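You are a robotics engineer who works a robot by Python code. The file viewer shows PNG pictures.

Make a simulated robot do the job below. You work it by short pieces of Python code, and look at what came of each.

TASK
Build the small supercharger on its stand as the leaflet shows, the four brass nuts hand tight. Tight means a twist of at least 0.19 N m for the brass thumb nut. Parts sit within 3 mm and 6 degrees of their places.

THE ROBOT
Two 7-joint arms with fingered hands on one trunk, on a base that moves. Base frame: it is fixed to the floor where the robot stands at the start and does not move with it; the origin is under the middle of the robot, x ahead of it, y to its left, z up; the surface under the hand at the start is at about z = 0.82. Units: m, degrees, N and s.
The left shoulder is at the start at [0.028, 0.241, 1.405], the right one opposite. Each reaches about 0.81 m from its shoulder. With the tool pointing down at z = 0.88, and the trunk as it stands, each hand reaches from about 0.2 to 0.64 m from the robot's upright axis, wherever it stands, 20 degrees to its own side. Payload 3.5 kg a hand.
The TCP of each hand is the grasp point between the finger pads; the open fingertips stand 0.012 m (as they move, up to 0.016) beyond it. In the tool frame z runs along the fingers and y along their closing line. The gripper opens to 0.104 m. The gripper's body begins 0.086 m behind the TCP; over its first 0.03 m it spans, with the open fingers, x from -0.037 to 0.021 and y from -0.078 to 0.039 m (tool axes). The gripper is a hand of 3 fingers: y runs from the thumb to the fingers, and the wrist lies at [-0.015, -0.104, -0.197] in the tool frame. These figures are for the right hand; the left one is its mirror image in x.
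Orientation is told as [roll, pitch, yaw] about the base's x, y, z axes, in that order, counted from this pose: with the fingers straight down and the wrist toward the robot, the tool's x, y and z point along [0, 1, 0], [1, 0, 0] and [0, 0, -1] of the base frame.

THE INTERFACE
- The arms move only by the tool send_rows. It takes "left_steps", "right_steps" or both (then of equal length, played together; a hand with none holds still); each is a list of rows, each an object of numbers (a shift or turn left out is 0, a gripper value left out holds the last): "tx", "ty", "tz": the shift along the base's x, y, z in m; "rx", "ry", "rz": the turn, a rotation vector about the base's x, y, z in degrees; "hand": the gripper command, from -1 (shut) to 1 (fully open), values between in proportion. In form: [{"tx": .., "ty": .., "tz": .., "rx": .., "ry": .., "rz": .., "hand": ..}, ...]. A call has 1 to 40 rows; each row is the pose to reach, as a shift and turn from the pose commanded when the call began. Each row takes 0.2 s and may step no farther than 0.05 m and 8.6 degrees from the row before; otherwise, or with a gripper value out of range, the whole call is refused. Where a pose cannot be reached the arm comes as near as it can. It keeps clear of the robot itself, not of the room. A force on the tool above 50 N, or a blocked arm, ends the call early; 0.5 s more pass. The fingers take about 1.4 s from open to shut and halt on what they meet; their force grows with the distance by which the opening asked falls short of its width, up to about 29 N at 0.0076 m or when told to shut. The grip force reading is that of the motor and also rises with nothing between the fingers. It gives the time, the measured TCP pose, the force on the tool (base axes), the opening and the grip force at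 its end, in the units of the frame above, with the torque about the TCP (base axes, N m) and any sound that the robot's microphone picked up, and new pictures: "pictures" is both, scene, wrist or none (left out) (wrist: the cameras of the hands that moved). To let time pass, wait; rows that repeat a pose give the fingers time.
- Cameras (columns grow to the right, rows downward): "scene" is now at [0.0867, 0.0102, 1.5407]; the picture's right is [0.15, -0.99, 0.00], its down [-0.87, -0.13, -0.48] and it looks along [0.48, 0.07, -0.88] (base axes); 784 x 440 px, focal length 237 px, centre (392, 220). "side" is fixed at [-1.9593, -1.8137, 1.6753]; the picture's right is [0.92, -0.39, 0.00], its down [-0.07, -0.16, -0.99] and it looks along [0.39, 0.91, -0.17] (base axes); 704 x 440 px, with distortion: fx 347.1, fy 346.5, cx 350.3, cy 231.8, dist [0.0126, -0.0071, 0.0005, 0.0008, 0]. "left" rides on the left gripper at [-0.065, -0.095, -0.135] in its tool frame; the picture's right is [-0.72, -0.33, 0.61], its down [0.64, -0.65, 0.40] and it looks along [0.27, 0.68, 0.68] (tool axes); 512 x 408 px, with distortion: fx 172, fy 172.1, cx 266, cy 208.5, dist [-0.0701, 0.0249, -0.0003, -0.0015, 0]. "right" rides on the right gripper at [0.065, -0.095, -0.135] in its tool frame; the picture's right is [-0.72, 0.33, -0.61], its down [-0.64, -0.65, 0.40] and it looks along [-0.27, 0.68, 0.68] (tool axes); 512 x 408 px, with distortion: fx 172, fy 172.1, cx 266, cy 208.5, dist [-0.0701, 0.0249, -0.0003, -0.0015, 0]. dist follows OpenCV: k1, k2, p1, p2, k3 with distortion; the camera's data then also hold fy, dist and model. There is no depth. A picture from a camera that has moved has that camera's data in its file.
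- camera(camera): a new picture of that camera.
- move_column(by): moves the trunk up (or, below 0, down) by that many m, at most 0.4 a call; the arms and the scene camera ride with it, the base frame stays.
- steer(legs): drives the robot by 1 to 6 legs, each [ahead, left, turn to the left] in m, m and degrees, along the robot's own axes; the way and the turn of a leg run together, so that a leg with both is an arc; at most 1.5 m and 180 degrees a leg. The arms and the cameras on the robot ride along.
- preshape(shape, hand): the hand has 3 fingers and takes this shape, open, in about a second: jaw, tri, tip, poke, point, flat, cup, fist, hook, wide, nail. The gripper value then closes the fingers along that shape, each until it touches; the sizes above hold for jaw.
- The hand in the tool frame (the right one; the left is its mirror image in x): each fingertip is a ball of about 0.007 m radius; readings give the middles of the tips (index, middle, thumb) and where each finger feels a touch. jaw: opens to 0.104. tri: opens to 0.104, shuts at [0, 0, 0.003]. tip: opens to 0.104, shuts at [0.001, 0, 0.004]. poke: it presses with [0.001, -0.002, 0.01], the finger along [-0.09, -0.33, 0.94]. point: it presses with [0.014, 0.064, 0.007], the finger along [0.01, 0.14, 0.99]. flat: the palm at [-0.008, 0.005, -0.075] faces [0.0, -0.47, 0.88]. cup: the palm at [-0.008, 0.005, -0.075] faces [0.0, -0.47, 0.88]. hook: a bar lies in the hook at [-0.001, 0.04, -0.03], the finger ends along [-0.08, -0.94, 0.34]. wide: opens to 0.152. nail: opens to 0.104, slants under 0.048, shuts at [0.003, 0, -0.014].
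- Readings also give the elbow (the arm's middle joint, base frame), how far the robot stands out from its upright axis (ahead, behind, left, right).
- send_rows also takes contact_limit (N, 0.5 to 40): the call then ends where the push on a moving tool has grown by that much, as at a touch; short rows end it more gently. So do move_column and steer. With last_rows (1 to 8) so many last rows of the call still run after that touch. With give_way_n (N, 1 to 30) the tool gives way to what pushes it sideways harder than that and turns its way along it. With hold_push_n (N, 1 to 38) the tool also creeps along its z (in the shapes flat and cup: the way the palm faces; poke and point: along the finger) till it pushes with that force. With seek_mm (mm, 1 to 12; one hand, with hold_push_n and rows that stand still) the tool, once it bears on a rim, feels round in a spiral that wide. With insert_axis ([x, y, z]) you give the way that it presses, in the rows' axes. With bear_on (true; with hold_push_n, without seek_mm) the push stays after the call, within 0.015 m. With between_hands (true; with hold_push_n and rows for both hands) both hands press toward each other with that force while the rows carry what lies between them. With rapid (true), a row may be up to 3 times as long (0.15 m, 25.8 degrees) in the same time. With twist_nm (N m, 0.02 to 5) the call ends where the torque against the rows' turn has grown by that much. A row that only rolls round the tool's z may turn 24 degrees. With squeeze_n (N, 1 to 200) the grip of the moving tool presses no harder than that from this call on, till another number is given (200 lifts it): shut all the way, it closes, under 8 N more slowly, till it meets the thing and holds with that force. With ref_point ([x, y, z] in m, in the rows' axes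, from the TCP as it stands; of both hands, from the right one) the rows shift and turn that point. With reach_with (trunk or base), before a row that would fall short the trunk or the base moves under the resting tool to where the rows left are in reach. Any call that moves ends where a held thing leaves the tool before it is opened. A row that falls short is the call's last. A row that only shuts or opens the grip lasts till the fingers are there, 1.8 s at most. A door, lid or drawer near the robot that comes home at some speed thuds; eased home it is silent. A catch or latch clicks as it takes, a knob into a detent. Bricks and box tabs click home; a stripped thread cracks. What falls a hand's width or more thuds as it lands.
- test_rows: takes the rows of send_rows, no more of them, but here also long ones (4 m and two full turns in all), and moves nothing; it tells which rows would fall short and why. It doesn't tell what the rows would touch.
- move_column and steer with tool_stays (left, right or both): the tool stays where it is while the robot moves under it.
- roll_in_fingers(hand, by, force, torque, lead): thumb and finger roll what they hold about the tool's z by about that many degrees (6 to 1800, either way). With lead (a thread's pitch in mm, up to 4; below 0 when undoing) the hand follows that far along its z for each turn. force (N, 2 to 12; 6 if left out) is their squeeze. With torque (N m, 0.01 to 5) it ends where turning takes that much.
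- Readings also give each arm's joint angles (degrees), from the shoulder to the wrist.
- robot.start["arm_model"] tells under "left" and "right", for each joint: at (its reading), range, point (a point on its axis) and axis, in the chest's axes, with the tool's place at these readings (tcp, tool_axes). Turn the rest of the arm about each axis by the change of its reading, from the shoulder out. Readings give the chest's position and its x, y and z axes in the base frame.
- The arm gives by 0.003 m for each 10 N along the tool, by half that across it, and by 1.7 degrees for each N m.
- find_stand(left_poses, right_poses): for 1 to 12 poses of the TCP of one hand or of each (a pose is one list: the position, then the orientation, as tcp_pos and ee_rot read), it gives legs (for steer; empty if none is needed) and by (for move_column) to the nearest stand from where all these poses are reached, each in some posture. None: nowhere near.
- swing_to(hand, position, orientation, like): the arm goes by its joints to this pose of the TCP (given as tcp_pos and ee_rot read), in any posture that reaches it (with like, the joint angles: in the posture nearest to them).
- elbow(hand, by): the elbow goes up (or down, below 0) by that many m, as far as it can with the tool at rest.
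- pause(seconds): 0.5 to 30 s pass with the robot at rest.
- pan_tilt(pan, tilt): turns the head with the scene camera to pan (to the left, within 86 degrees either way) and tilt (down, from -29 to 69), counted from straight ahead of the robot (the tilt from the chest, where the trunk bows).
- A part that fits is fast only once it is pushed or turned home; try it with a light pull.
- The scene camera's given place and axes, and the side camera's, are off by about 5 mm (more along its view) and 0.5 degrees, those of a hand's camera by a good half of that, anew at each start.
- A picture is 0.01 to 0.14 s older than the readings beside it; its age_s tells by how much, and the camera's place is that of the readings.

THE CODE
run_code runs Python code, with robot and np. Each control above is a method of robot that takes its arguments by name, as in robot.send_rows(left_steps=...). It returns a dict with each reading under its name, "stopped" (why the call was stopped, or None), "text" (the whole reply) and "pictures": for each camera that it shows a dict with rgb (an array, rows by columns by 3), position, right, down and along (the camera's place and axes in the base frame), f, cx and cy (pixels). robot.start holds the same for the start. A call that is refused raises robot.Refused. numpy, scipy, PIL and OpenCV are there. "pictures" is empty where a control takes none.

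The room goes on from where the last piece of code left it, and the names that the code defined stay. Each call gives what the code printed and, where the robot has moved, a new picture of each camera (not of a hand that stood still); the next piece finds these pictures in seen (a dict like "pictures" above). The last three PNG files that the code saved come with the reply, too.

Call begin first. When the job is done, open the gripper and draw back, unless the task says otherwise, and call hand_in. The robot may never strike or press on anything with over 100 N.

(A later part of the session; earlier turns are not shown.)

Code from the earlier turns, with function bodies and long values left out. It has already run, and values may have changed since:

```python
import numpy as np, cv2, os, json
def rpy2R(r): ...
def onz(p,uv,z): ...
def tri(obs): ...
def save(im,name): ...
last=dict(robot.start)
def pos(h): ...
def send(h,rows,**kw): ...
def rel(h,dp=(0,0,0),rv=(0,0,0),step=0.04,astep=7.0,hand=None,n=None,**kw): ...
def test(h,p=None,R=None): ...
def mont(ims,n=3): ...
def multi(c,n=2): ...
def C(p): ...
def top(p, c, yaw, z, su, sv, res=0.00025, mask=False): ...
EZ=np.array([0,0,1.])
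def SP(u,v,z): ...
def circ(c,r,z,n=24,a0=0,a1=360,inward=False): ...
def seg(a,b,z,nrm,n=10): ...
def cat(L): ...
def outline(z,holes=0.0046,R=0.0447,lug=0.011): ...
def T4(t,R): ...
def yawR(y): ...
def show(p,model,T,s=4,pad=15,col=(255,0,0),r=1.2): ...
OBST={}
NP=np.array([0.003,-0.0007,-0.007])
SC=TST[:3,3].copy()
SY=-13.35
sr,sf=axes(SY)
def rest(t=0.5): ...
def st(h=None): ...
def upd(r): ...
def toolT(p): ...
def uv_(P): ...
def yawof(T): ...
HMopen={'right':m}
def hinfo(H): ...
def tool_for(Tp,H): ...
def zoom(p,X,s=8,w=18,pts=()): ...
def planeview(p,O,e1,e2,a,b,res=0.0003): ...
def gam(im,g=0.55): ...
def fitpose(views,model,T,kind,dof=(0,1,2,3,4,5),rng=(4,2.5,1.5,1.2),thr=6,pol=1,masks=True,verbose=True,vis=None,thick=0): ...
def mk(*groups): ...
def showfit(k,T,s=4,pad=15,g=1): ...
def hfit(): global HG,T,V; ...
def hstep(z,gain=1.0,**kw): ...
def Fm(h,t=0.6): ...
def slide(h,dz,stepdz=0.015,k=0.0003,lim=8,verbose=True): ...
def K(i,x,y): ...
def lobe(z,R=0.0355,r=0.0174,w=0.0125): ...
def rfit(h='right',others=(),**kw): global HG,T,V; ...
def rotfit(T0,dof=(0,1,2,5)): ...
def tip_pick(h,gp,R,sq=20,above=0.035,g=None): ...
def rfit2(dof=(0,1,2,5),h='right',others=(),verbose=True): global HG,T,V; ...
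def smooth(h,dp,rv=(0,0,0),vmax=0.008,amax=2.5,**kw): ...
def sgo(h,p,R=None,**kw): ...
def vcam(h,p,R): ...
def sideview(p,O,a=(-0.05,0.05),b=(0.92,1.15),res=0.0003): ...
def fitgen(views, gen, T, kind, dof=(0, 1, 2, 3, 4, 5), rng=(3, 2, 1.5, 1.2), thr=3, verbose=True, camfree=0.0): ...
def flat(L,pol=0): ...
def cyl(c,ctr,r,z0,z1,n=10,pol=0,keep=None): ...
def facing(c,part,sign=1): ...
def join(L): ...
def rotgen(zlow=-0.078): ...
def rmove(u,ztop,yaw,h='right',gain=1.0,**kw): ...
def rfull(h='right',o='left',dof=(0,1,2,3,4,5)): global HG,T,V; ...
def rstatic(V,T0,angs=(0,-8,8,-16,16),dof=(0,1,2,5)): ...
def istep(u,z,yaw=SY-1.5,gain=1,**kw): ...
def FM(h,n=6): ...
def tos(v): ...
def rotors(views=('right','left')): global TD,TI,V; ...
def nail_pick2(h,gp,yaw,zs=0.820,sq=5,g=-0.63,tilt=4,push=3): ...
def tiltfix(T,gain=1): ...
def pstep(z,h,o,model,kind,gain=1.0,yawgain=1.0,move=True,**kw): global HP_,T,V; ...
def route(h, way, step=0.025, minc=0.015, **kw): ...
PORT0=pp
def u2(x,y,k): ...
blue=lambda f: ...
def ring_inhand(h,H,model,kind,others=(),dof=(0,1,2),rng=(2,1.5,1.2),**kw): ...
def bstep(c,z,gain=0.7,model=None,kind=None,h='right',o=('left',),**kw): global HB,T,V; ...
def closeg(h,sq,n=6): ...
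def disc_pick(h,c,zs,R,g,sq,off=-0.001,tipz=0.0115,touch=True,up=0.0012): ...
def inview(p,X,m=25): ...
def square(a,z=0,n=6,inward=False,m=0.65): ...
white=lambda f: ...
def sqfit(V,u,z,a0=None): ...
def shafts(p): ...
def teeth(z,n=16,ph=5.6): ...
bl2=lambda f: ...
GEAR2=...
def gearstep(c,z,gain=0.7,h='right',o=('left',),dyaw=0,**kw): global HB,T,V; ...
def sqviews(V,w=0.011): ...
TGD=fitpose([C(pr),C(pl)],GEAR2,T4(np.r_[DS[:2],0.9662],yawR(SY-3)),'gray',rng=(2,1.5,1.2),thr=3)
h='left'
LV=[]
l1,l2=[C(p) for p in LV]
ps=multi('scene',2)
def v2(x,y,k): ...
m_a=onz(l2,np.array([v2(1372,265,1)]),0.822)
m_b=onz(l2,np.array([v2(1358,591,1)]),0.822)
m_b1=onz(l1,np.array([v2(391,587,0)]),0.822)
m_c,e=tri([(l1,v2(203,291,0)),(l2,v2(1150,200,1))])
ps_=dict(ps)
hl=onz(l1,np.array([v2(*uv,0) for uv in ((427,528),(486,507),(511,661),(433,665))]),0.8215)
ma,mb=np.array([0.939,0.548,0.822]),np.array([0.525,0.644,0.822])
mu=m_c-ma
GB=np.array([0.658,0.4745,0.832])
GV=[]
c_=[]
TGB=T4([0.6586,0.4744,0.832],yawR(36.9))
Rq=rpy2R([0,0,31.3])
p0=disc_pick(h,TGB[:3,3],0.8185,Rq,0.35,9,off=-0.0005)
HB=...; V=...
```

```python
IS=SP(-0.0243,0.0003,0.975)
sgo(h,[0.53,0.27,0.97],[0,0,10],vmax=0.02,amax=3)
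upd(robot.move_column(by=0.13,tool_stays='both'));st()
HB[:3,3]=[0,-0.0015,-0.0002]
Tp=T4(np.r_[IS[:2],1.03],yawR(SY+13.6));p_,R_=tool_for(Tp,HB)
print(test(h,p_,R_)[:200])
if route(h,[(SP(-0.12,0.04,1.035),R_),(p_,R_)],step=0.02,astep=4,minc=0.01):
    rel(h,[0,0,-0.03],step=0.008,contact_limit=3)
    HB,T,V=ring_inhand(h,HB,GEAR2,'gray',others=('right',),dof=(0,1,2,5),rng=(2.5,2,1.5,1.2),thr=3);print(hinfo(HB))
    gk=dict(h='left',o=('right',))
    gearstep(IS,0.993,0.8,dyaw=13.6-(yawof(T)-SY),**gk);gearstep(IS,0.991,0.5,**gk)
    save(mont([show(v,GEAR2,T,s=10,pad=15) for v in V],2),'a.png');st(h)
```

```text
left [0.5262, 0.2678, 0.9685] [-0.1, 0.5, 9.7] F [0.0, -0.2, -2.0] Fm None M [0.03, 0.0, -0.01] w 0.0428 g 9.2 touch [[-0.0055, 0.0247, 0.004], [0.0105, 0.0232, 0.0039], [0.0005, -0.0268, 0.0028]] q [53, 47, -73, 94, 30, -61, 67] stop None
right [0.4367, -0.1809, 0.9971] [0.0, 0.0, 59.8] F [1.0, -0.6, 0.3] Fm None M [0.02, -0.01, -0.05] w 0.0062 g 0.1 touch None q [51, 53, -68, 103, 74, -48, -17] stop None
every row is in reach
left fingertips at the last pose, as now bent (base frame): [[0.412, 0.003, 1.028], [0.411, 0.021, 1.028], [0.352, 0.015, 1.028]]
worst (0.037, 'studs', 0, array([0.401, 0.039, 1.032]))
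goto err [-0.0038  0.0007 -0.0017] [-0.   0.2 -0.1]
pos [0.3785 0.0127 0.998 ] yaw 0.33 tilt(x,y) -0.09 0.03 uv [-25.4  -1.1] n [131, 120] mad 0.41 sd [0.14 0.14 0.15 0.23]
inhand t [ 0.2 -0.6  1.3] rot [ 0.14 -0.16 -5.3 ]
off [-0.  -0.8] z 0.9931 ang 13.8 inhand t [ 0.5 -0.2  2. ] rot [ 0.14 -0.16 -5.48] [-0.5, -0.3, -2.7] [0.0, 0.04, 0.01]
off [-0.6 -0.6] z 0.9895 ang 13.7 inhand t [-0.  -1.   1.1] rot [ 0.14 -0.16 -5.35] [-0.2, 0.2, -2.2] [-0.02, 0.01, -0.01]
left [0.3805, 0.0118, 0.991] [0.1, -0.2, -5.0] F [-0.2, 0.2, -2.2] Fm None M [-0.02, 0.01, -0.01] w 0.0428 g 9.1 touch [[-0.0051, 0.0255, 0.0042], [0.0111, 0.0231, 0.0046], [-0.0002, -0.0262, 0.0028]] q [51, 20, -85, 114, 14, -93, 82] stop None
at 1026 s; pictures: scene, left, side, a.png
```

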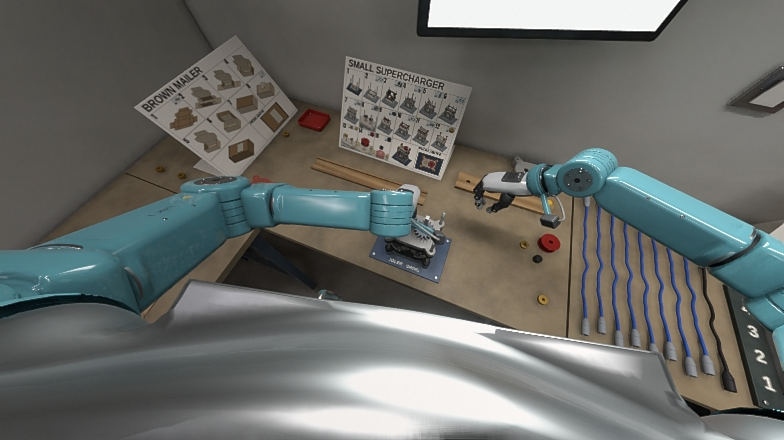

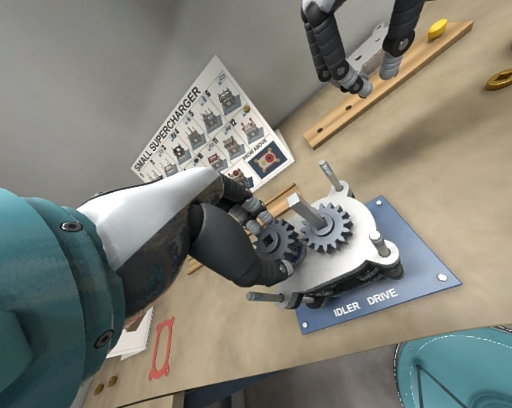

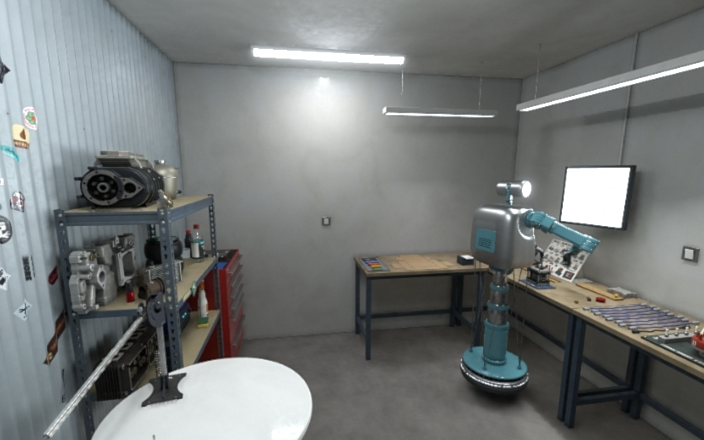

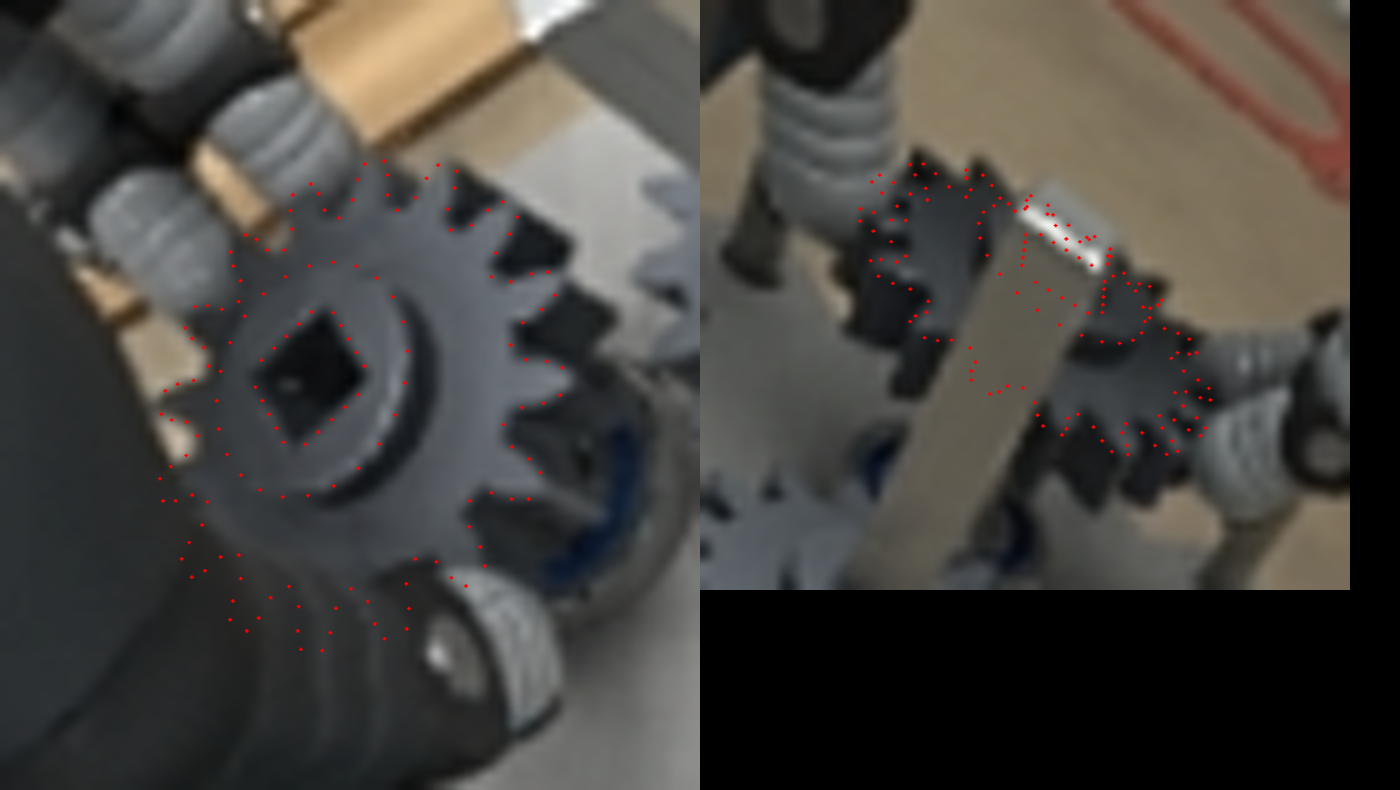

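```python
ok=gearstep(IS,0.9805,0.6,contact_limit=3,**gk);print(FM(h,1))
if ok and abs(T[2,3]-0.9805)<0.002 and last['left_mean force'][2]<0:
    ok=gearstep(IS,0.9805,0.3,dyaw=-8,twist_nm=0.2,**gk)
    if ok: ok=gearstep(IS,0.9805,0.3,dyaw=-3.5-(yawof(T)-SY),twist_nm=0.2,**gk)
TGD=fitpose(V,GEAR2,TGD,'gray',dof=(0,1,5),rng=(2,1.5,1.2),thr=3);print('gear A',yawof(TGD)-SY)
save(mont([zoom(v,SP(0,0,0.97),9,50) for v in V],2),'a.png');st(h)
```

```text
off [ 0.7 -0.7] z 0.9823 ang 12.8 inhand t [ 0.1 -1.8  1.1] rot [ 0.14 -0.16 -4.48] [0.2, 0.2, -1.2] [0.03, 0.03, -0.04]
(array([ 0.28,  0.32, -1.5 ]), array([0.01, 0.  , 0.02]))
off [-0.3  0.1] z 0.9812 ang 5.8 inhand t [-0.3 -1.3  0.9] rot [ 0.15 -0.15 -5.48] [0.2, 0.5, -0.9] [0.01, 0.0, 0.05]
off [ 0.8 -0.1] z 0.9812 ang -3.2 inhand t [-0.4 -1.5  0.7] rot [ 0.15 -0.15 -5.86] [-1.5, 0.4, -0.3] [-0.01, 0.03, 0.04]
pos [ 0.3673 -0.0362  0.9665] yaw -16.56 tilt(x,y) 0.05 -0.22 uv [24.7 -0.8] n [135, 112] mad 0.37 sd [0.08 0.07 0.18]
gear A -3.207662661034915
left [0.3815, 0.0115, 0.9821] [0.3, -0.1, -22.3] F [-1.5, 0.4, -0.3] Fm None M [-0.01, 0.03, 0.04] w 0.043 g 8.6 touch [[-0.0048, 0.0246, 0.0036], [0.008, 0.0229, 0.0036], [-0.0009, -0.0271, 0.0031]] q [54, 25, -88, 114, 18, -77, 70] stop None
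at 1030 s; pictures: scene, left, side, a.png
```

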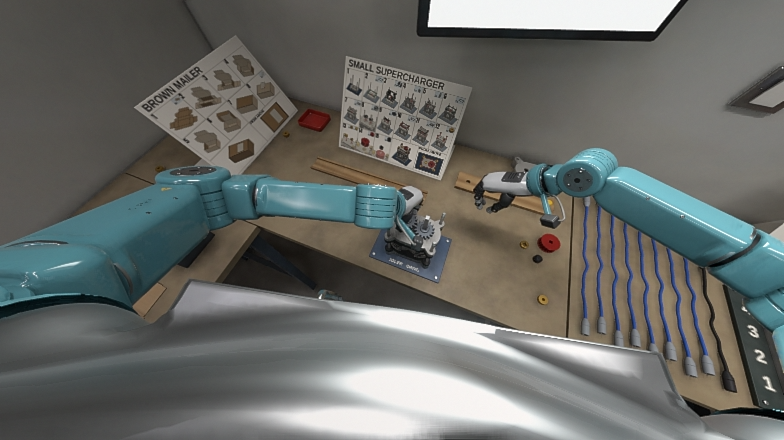

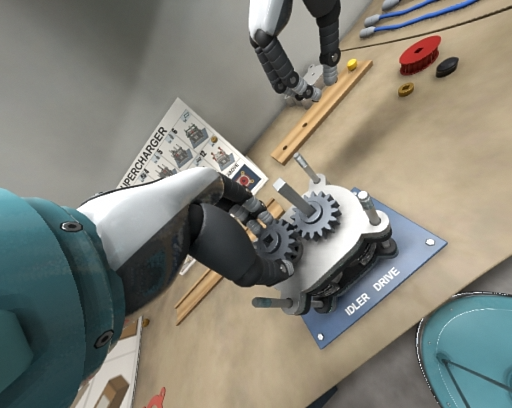

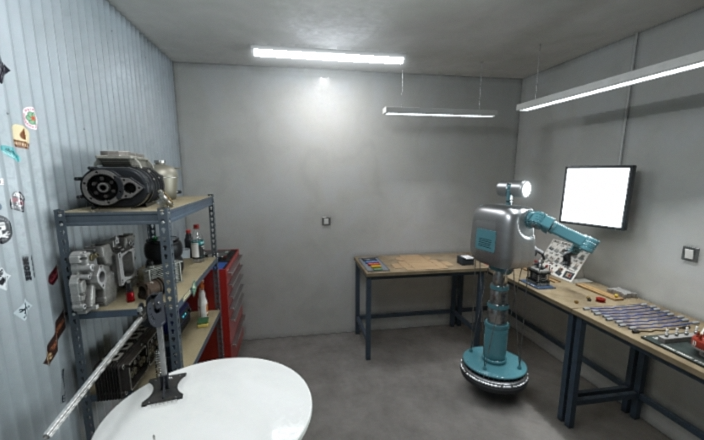

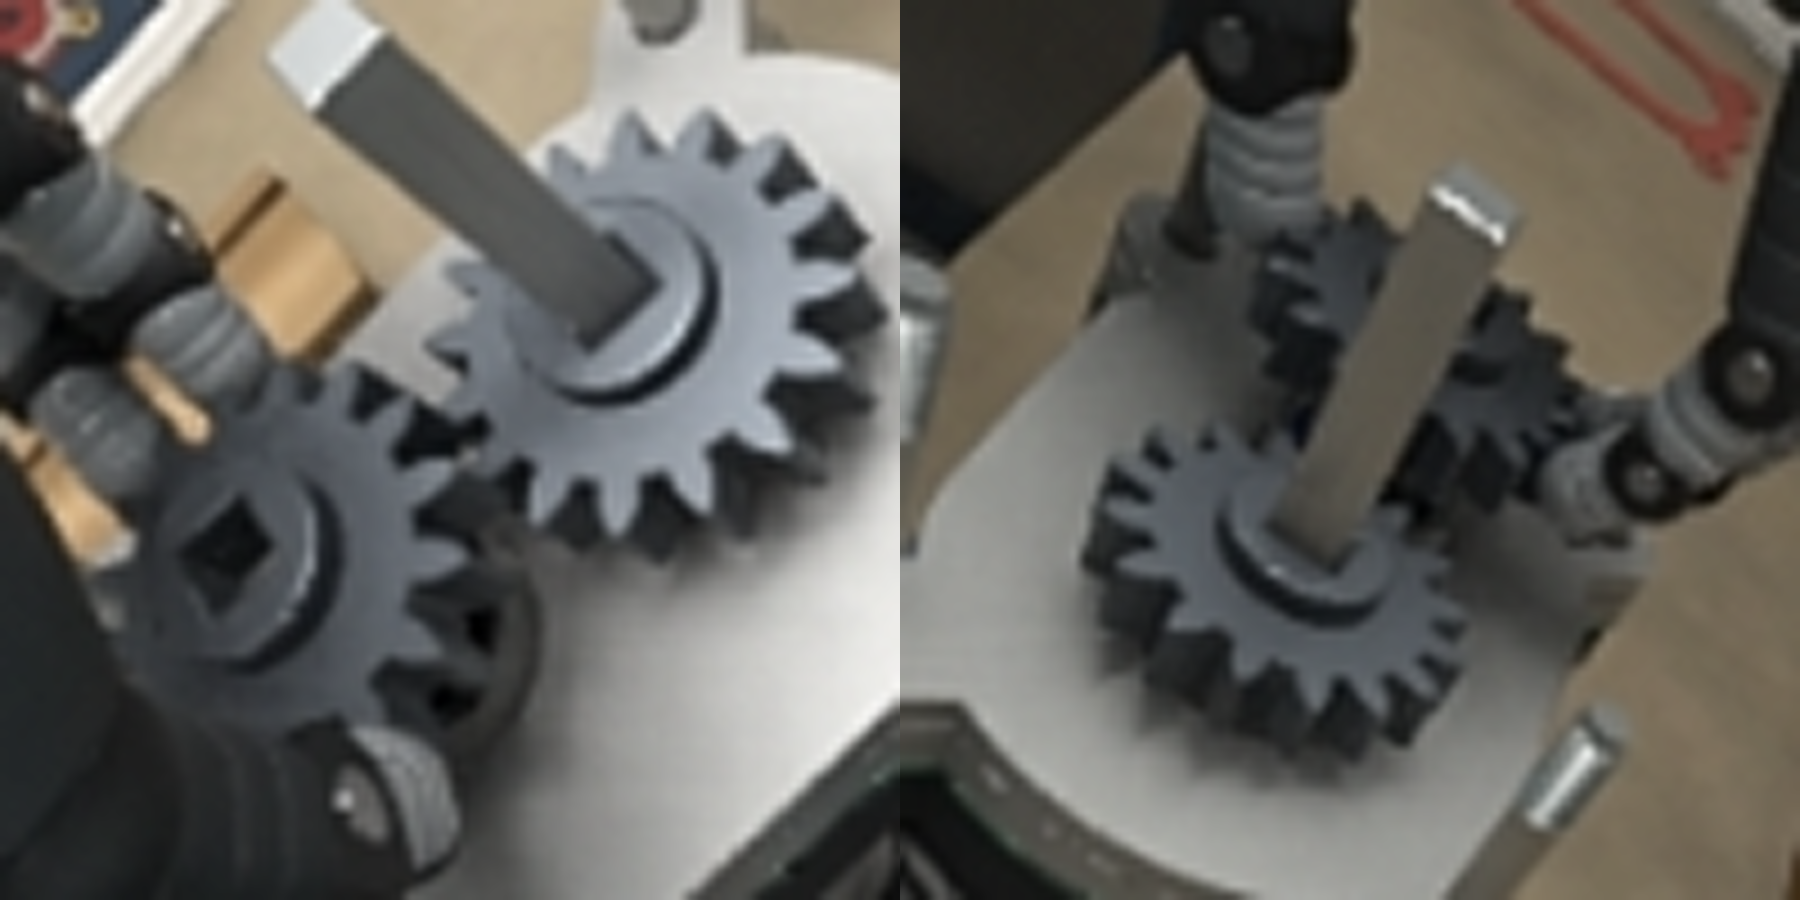

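```python
ok=gearstep(IS,0.9805,0.5,dyaw=3.0-(yawof(T)-SY),twist_nm=0.2,**gk)
for z in (0.975,0.970,0.9665):
    ok=gearstep(IS,z,0.4,contact_limit=3,**gk)
    if not ok: break
if last['stopped'] and 'left the tool' in last['stopped']: send(h,[{'hand':0.25}])
print(FM(h,1))
V=[C(multi('left',2)),C(multi('right',2))]
TGD=fitpose(V,GEAR2,TGD,'gray',dof=(0,1,5),rng=(2,1.5,1.2),thr=3);print('gear A',yawof(TGD)-SY)
save(mont([zoom(v,SP(0,0,0.97),9,50) for v in V],2),'a.png');st(h)
```

```text
off [-0.8  0. ] z 0.9789 ang 2.4 inhand t [-0.4 -1.2  1.4] rot [ 0.15 -0.15 -5.54] [0.0, -0.2, 0.0] [0.0, -0.02, -0.02]
off [ 0.2 -0.4] z 0.9748 ang 2.3 inhand t [-0.3 -1.1  1.6] rot [ 0.15 -0.15 -5.58] [-0.8, -0.1, -1.4] [0.02, -0.03, 0.02]
off [ 0.1 -0.3] z 0.9699 ang 2.4 inhand t [-0.6 -1.7  0.8] rot [ 0.15 -0.15 -5.66] [0.3, -1.2, -2.0] [0.0, -0.02, 0.03]
off [-0.1  0.8] z 0.9668 ang 0.8 inhand t [-0.2 -1.6  0.4] rot [ 0.14 -0.15 -4.08] [-0.8, -1.7, -1.6] [0.0, 0.02, -0.03]
(array([-0.68, -0.85, -0.28]), array([-0.07, -0.17, -0.01]))
pos [ 0.3683 -0.0365  0.9665] yaw -16.35 tilt(x,y) 0.05 -0.22 uv [24.7  0.3] n [136, 134] mad 0.31 sd [0.06 0.06 0.14]
gear A -3.0020416210422507
left [0.3816, 0.0111, 0.9688] [0.1, -0.2, -16.6] F [0.1, -0.8, 2.2] Fm [-0.68, -0.85, -0.28] M [-0.07, -0.17, -0.01] w 0.0408 g 9.0 touch None q [51, 23, -87, 112, 15, -80, 74] stop None
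at 1034 s; pictures: scene, left, side, a.png
```

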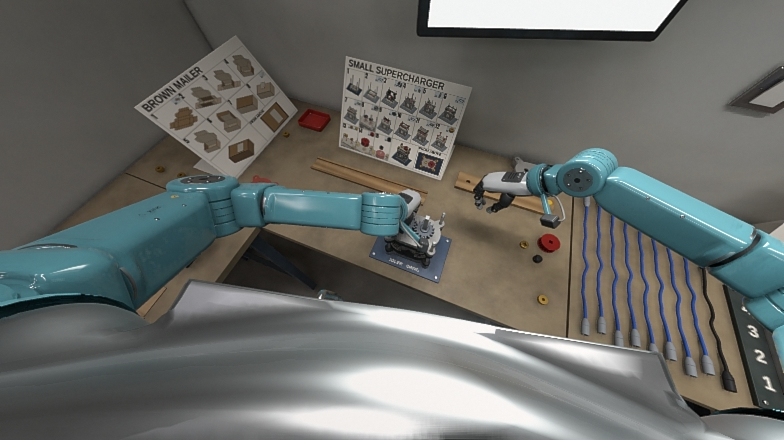

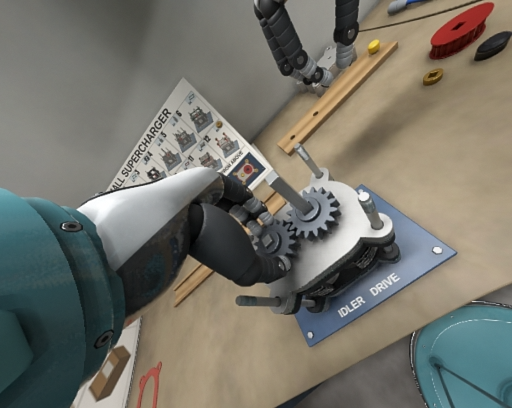

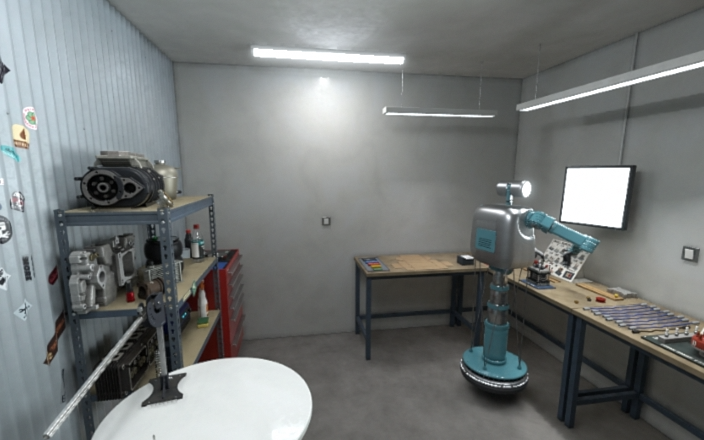

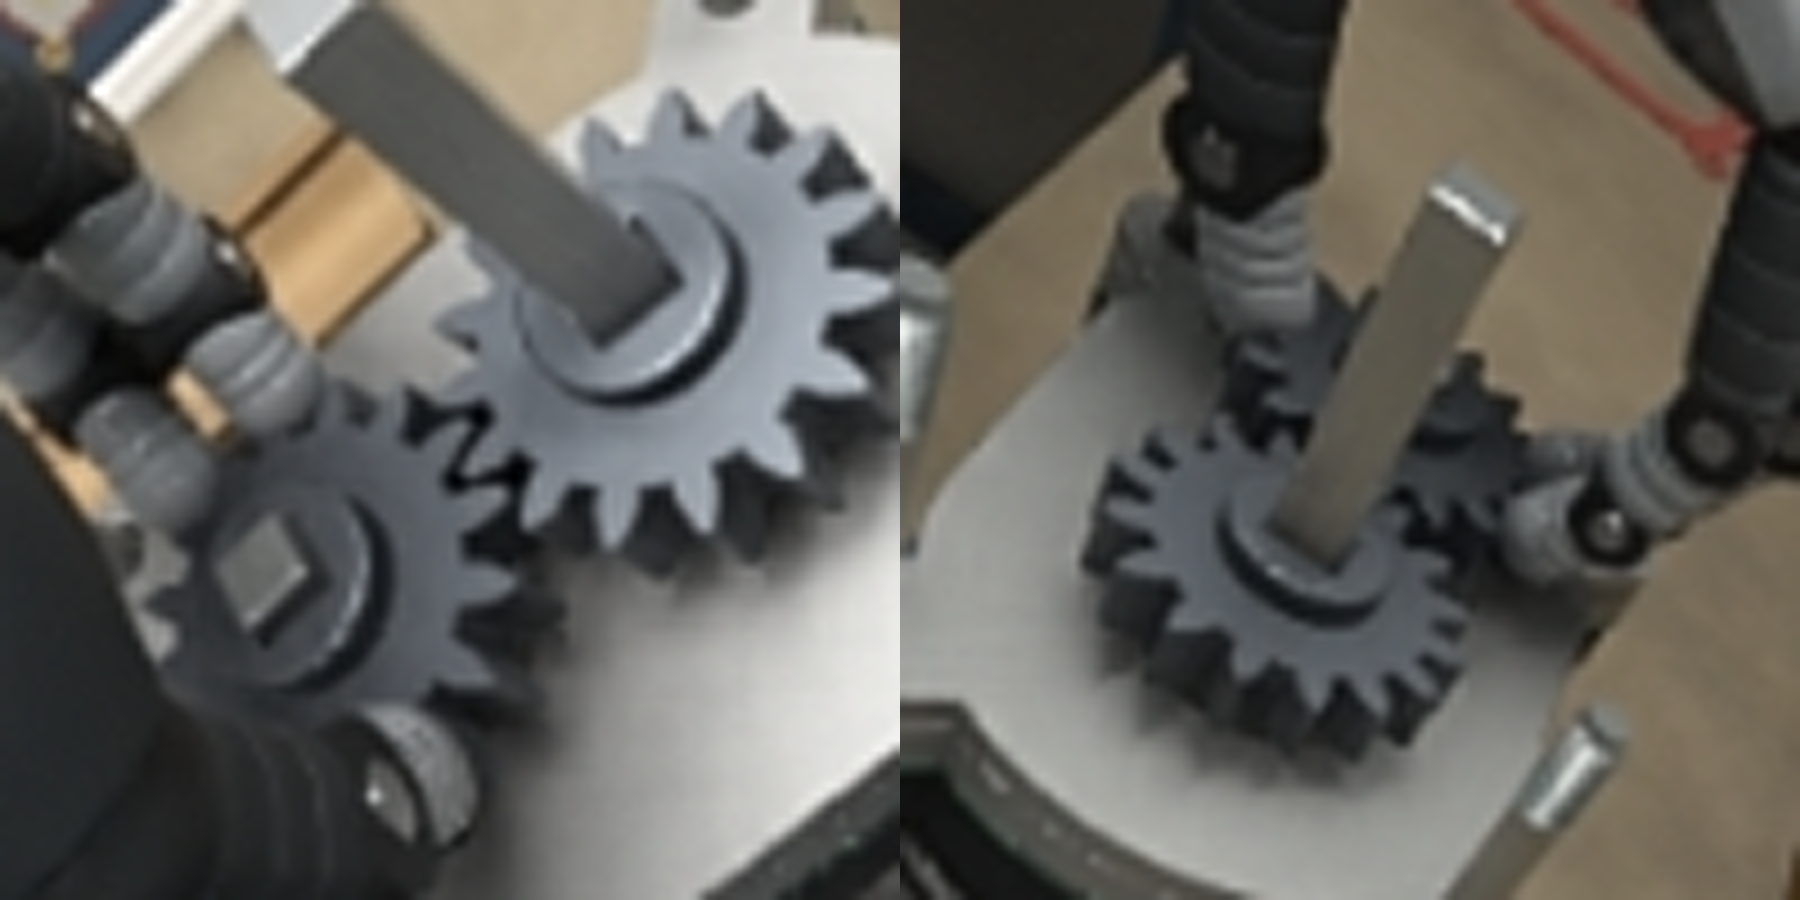

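```python
send(h,[{'hand':0.25}]);st(h)
rel(h,[0,0,0.06],step=0.012,contact_limit=5)
route(h,[(SP(-0.12,0.03,1.05),[0,0,-35]),(np.array([0.47,0.24,1.0]),[0,0,-65])],minc=0.0);send(h,[{'hand':-0.85}])
route('right',[(SP(0.13,0.08,1.05),[0,0,25]),(SP(0.09,0.05,1.06),[0,10,-10])],minc=0.0)
pr=multi('right',3);pl=multi('left',3);Ti,Td,im=shafts(pr)
TGD=fitpose([C(pr),C(pl)],GEAR2,TGD,'gray',rng=(2,1.5,1.2),thr=3);print('gear A',yawof(TGD)-SY)
TGI=fitpose([C(pr),C(pl)],GEAR2,T4(np.r_[IS[:2],0.9665],yawR(SY+1)),'gray',rng=(2,1.5,1.2),thr=3);print('gear B',yawof(TGI)-SY)
save(mont([top(C(pr),SC,SY,0.966,0.06,0.035,0.00012),zoom(C(pl),SP(0,0,0.965),8,45)],2),'a.png');st()
```

```text
left [0.3819, 0.0114, 0.9686] [0.2, -0.1, -16.6] F [-0.4, 0.2, 0.0] Fm [-1.43, 0.33, 8.05] M [0.02, 0.0, 0.0] w 0.0633 g 0.0 touch None q [51, 23, -87, 112, 15, -80, 74] stop None
worst (0.042, 'studs', 0, array([0.398, 0.039, 1.036]))
goto err [-0.0035 -0.0002  0.0023] [ 0.3  0.1 -0.5]
goto err [ 0.0028 -0.0005 -0.0037] [-0.1 -0.2  0.1]
worst (0.073, 'studs', 0, array([ 0.402, -0.111,  1.06 ]))
idler 2.0 [-24.4   0.6] drive -0.5 [24.2  0.5]
pos [ 0.369  -0.0359  0.967 ] yaw -15.96 tilt(x,y) -0.18 -0.39 uv [24.   0.8] n [144, 122] mad 0.45 sd [0.12 0.17 0.2  0.86 0.65 0.34]
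gear A -2.60676311547539
pos [0.3798 0.0114 0.9671] yaw -11.13 tilt(x,y) 0.07 0.07 uv [-24.5   0.4] n [140, 130] mad 0.36 sd [0.08 0.08 0.13 0.55 0.4  0.16]
gear B 2.22413387479153
left [0.467, 0.2405, 1.0037] [0.0, 0.4, -65.1] F [0.0, 0.5, 0.6] Fm None M [0.01, 0.01, 0.03] w 0.009 g 0.0 touch None q [64, 56, -81, 91, 98, -45, -42] stop None
right [0.4022, -0.1102, 1.0594] [-0.3, 9.9, -10.0] F [-0.6, -0.8, 0.3] Fm None M [-0.04, -0.02, -0.01] w 0.0062 g 0.1 touch None q [50, 30, -62, 121, 32, -106, 78] stop None
at 1047 s; pictures: scene, right, left, side
```

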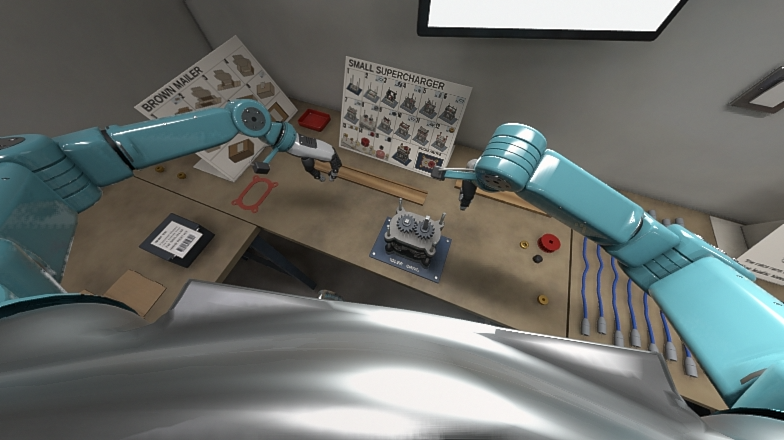

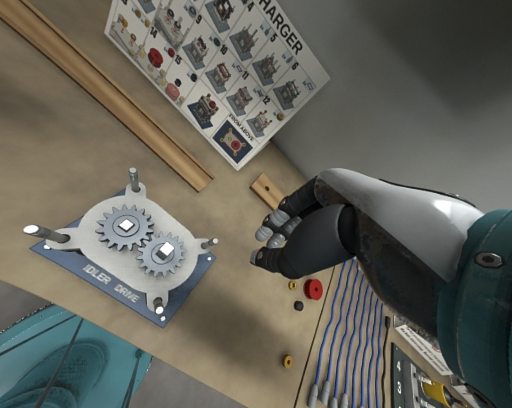

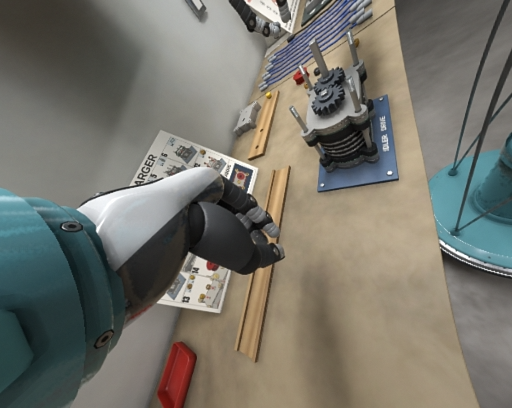

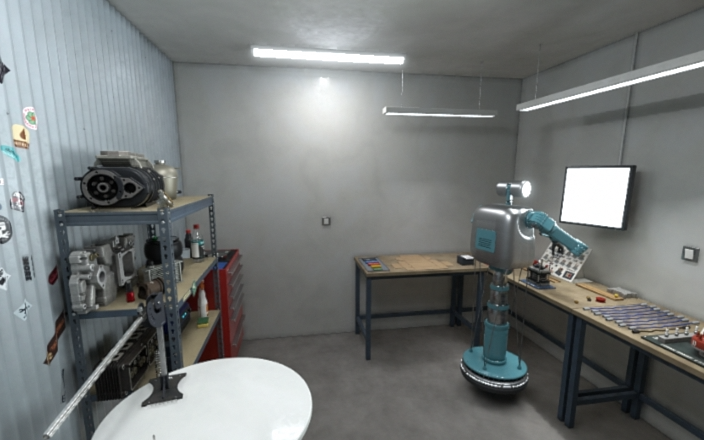

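```python
h='right'
upd(robot.move_column(by=0.04,tool_stays='both'))
ok=route('right',[(SP(0.18,-0.01,1.03),[0,0,-15]),(SP(0.18,-0.08,0.88),[0,0,-30]),(SP(0.105,-0.10,0.86),[0,0,-45])])
pp=multi('right',4)
def portview(pp):
    q=dict(C(pp));q['rgb']=gam(q['rgb'],0.5);return planeview(q,SP(0,-0.04,0),sr,EZ,(-0.05,0.05),(0.84,0.94),0.00015)
# predicted base outline of the lobes for nominal pose
def portpred(pp,ai,ad):
    q=C(pp);im=portview(pp).copy();c=q['position']
    for u0,a in((-0.024,ai),(0.024,ad+90)):
        P=cat(lobe(0,0.035,0.017,0.0116))[0];T=T4(SP(u0,0,0.8555),yawR(SY+a));P=P@T[:3,:3].T+T[:3,3]
        for X in P:
            d=X-c;t=((SP(0,-0.04,0)-c)@sf)/(d@sf);Y=c+t*d;x=int((uv_(Y)[0]+0.05)/0.00015);y=int((0.94-Y[2])/0.00015);cv2.circle(im,(x,y),2,(255,0,0),-1)
    return im
save(mont([portpred(PORT0,33,-30),portpred(pp,2,0)],2),'a.png')
route('right',[(SP(0.18,-0.08,0.88),[0,0,-30]),(SP(0.22,0.05,0.97),[0,0,0])])
```

```text
worst (0.046, 'studs', 4, array([ 0.252, -0.091,  0.86 ]))
worst (0.071, 'studs', 4, array([ 0.254, -0.13 ,  0.869]))
goto err [ 0.0038  0.0015 -0.0017] [0.  0.2 0. ]
at 1056 s; pictures: scene, right, side, a.png
```

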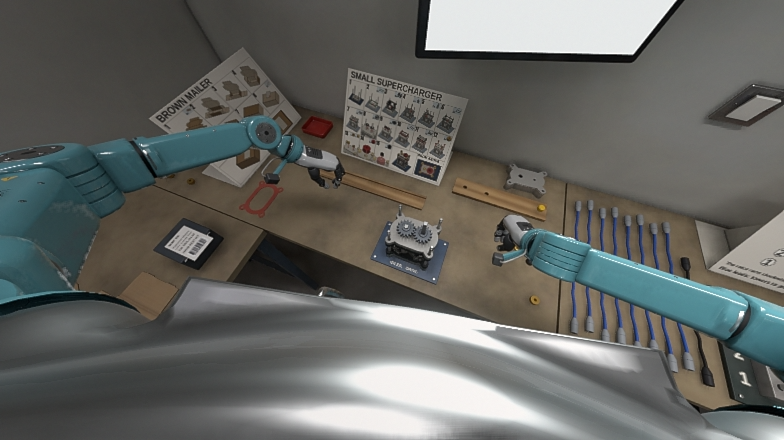

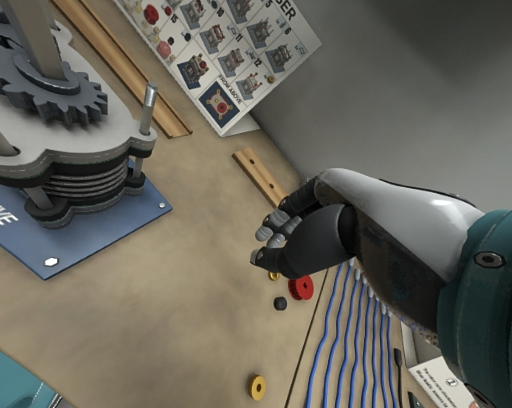

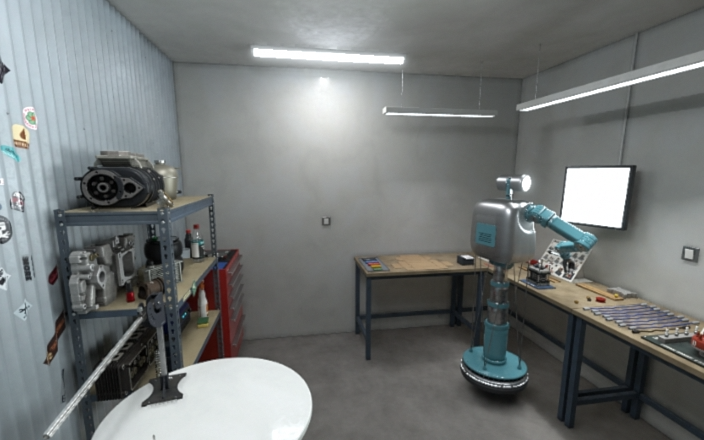

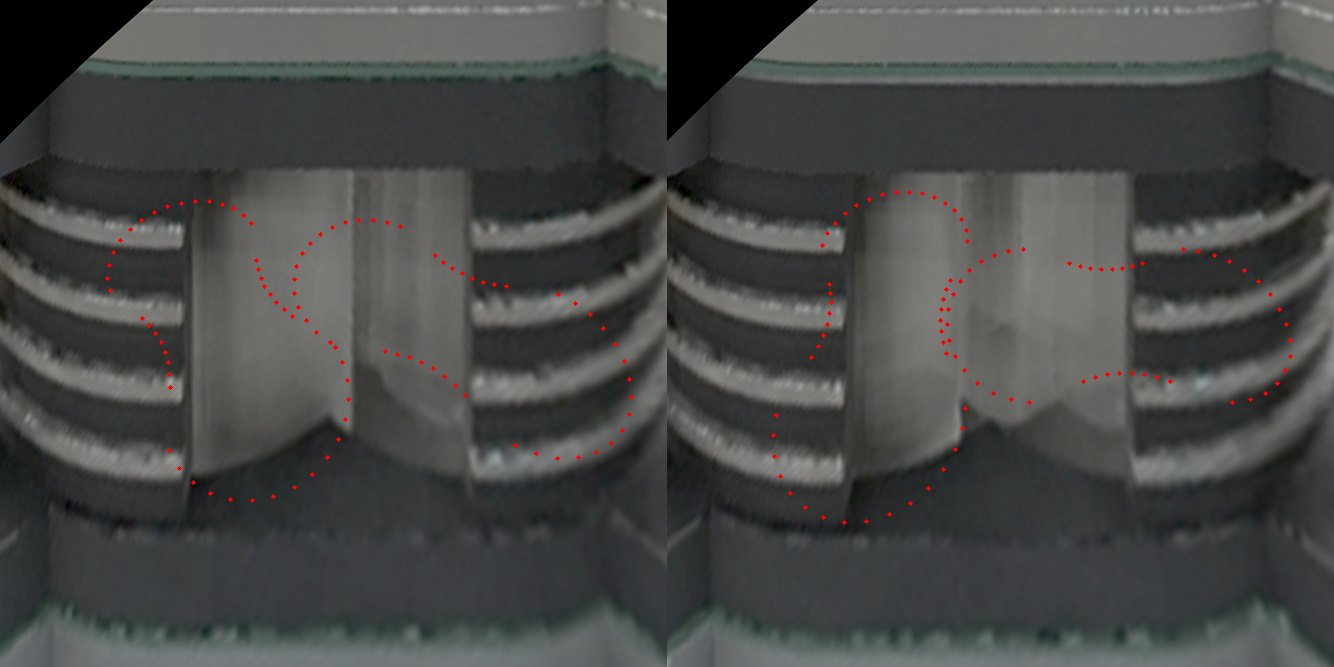

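```python
def stadium(z,r,inward=True):
    s_=-1 if inward else 1;L=[]
    for s in(1,-1):
        L.append(seg((-0.022,s*r),(0.022,s*r),z,(0,s*s_),10));L.append(circ((s*0.024,0),r,z,16,90-90*s-85,90-90*s+85,inward))
    return L
RED=cat(outline(0)+stadium(0,0.0298))
TR=fitpose([l1,l2],RED,T4([0.493,0.5493,0.8208],yawR(76.6)),'red',dof=(0,1,2,5),thick=0.0015)
h='left'
upd(robot.move_column(by=-0.17,tool_stays='both'));st()
upd(robot.preshape(shape='nail',hand='left'))
for g in (-0.7,-0.5):
    send(h,[{'hand':g}]);rest(0.5);print(g,last['left_width'],last['left_fingertips'])
yg=yawof(TR);gp=TR[:3,3]+TR[:3,:3]@[0,-0.0373,0];print(yg,gp)
print(test(h,np.r_[gp[:2],0.815],[0,0,yg])[:200])
route(h,[(np.array([0.5,0.42,0.92]),[0,0,20]),(np.r_[gp[:2]-[0.005,0.02],0.87],[0,0,yg])]);st(h);print(last['left_elbow'])
p1=multi(h,3)
TR=fitpose([l1,l2,C(p1)],RED,TR,'red',dof=(0,1,5),thick=0.0015)
save(mont([showfit(k,TR) for k in range(3)],3),'a.png')
```

```text
pos [0.4939 0.5522 0.82  ] yaw 76.82 tilt(x,y) 0.00 0.00 uv [-577.1  -13.4] n [192, 151] mad 0.24 sd [0.06 0.11 0.16 0.06]
>> right hand out of reach, approached as far as the arm can: row 1
left [0.4662, 0.2396, 1.0027] [0.0, 0.4, -65.1] F [0.5, -0.3, -0.7] Fm None M [0.02, -0.01, 0.0] w 0.009 g 0.0 touch None q [74, 62, -79, 102, 98, -53, -33] stop None
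right [0.3675, -0.2389, 0.9713] [0.0, -0.2, 0.0] F [0.7, -0.4, 0.1] Fm None M [-0.01, -0.02, 0.01] w 0.0062 g 0.0 touch None q [49, 68, -71, 142, 26, -78, 76] stop None
-0.7 0.0158 [[-0.0026, 0.015, -0.0151], [0.0087, -0.004, -0.0468], [-0.0027, -0.0157, -0.0158]]
-0.5 0.0259 [[-0.002, 0.0199, -0.0145], [0.0087, -0.004, -0.0468], [-0.0021, -0.0211, -0.0155]]
76.81709984840143 [0.4854 0.5159 0.82  ]
every row is in reach
left fingertips at the last pose, as now bent (base frame): [[0.493, 0.535, 0.829], [0.476, 0.514, 0.862], [0.483, 0.495, 0.83]]
worst (0.131, 'mailer', 2, array([0.48 , 0.496, 0.87 ]))
left [0.4814, 0.4951, 0.8697] [0.3, -0.1, 76.8] F [-0.8, 0.6, 0.2] Fm None M [0.05, 0.0, 0.02] w 0.0259 g 0.1 touch None q [55, 57, -74, 81, 35, -81, 111] stop None
[0.1976, 0.4781, 1.1731]
pos [0.4939 0.5523 0.82  ] yaw 76.83 tilt(x,y) 0.00 0.00 uv [-577.1  -13.4] n [192, 151, 96] mad 0.25 sd [0.05 0.04 0.06]
at 1069 s; pictures: scene, left, side, a.png
```

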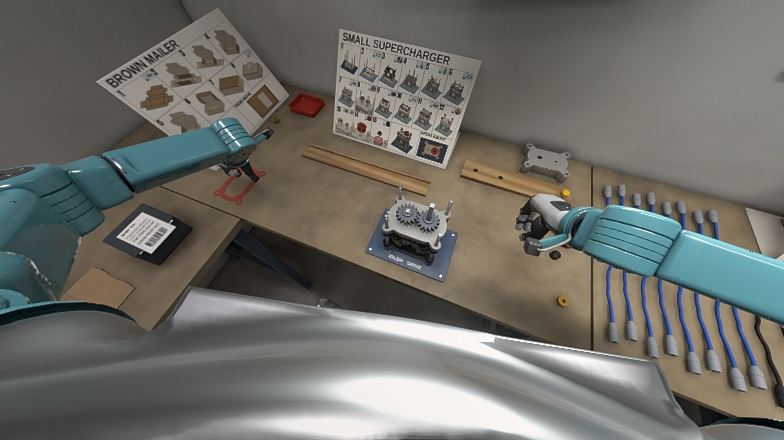

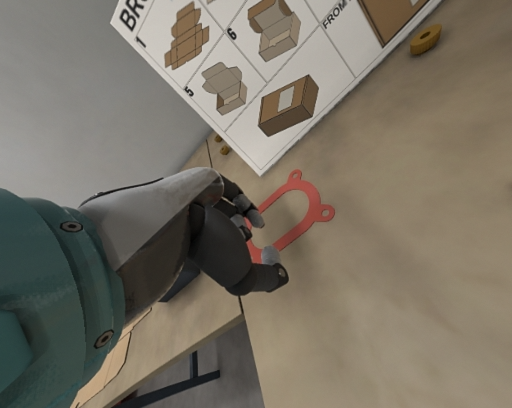

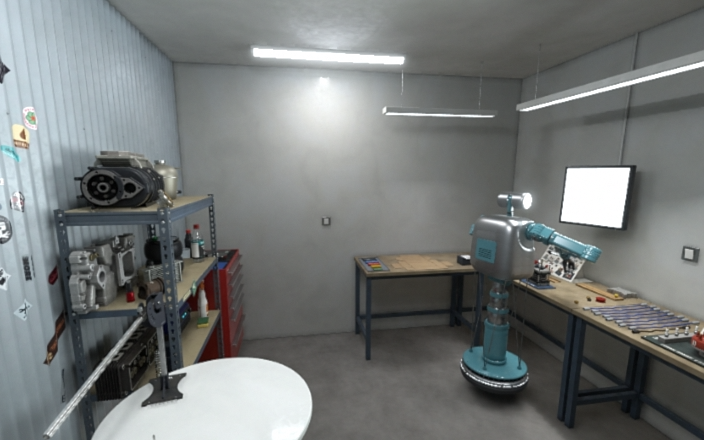

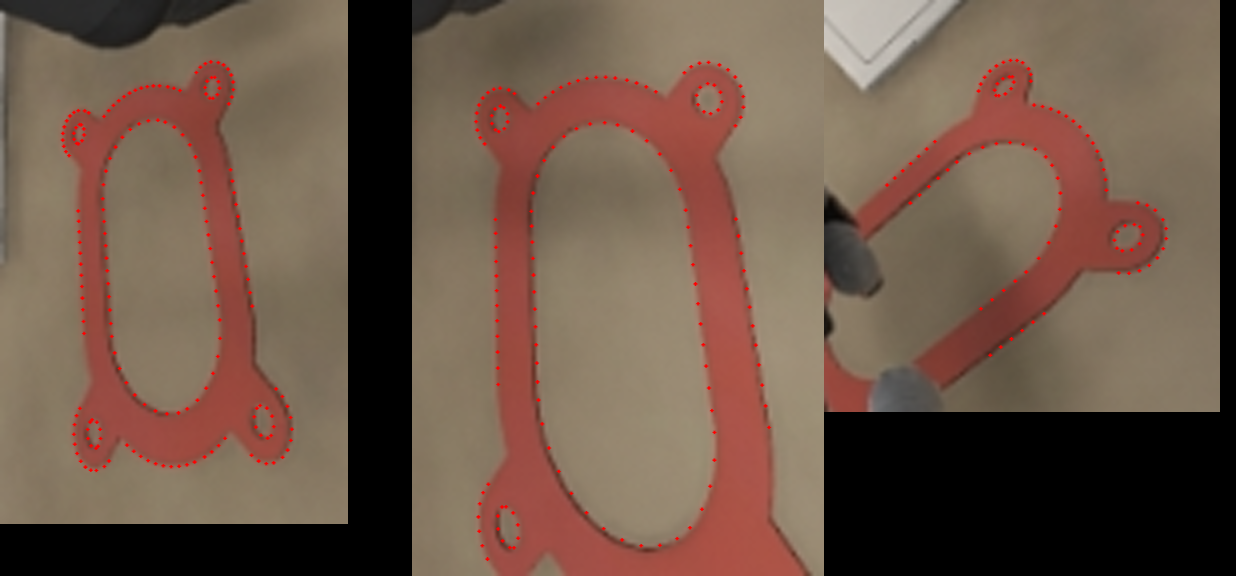

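```python
gp=TR[:3,3]+TR[:3,:3]@[0,-0.0373,0]
R1=rpy2R([0,-3,SY]);tg=SP(-0.29,0.185-0.0373,0.8315)-R1@(NP*[-1,1,1]);print(test(h,tg,R1)[:100])
p0=nail_pick2(h,gp,yg,sq=7,g=-0.5,tilt=1.5)
for i in range(3):
    if last['left_finger_force']<3: send(h,[{'hand':-1}]*3,hold_push_n=3);st(h)
t=last.get('left_touch');okp=t and t[0] and t[2] and last['left_width']>0.003
if okp:
    rel(h,[0,0,0.027],step=0.006);st(h)
pa=multi(h,1)
save(mont([zoom(C(p0),gp,8,50),zoom(C(pa),pos(h),6,67)],2),'a.png')
```

```text
every row is in reach
left fingertips at the last pose, as now bent (base frame): [[0.603, 0.232, 0.
settle [-0.0012 -0.0005  0.0002]
left [0.4809, 0.5167, 0.8126] [-0.1, -1.3, 76.7] F [-1.2, 0.4, 3.1] Fm [-0.69, -0.01, 3.58] M [-0.06, 0.01, -0.05] w 0.0264 g 0.0 touch [None, None, [0.0, -0.0215, -0.0071]] q [51, 52, -75, 68, 31, -71, 111] stop None
[[-0.002, 0.0199, -0.0145], [0.0087, -0.004, -0.0468], [-0.0021, -0.0211, -0.0155]]
left [0.4811, 0.5165, 0.8129] [0.0, -1.4, 76.7] F [0.4, 0.6, 3.4] Fm [-0.05, -0.14, 3.45] M [-0.02, -0.02, -0.04] w 0.009 g 7.3 touch [[0.0003, 0.0061, -0.0076], None, [0.0006, -0.0087, -0.007]] q [51, 52, -75, 68, 31, -71, 111] stop None
[[-0.0027, 0.0109, -0.0124], [0.0095, -0.0045, -0.0539], [-0.0022, -0.0134, -0.014]]
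left [0.4821, 0.5164, 0.8403] [0.0, -1.4, 76.7] F [-0.3, -0.2, -0.4] Fm None M [-0.01, -0.02, 0.04] w 0.0087 g 6.6 touch [[0.0007, 0.0057, -0.0074], None, [0.0012, -0.0083, -0.0068]] q [52, 55, -74, 74, 32, -75, 110] stop None
at 1080 s; pictures: scene, left, side, a.png
```

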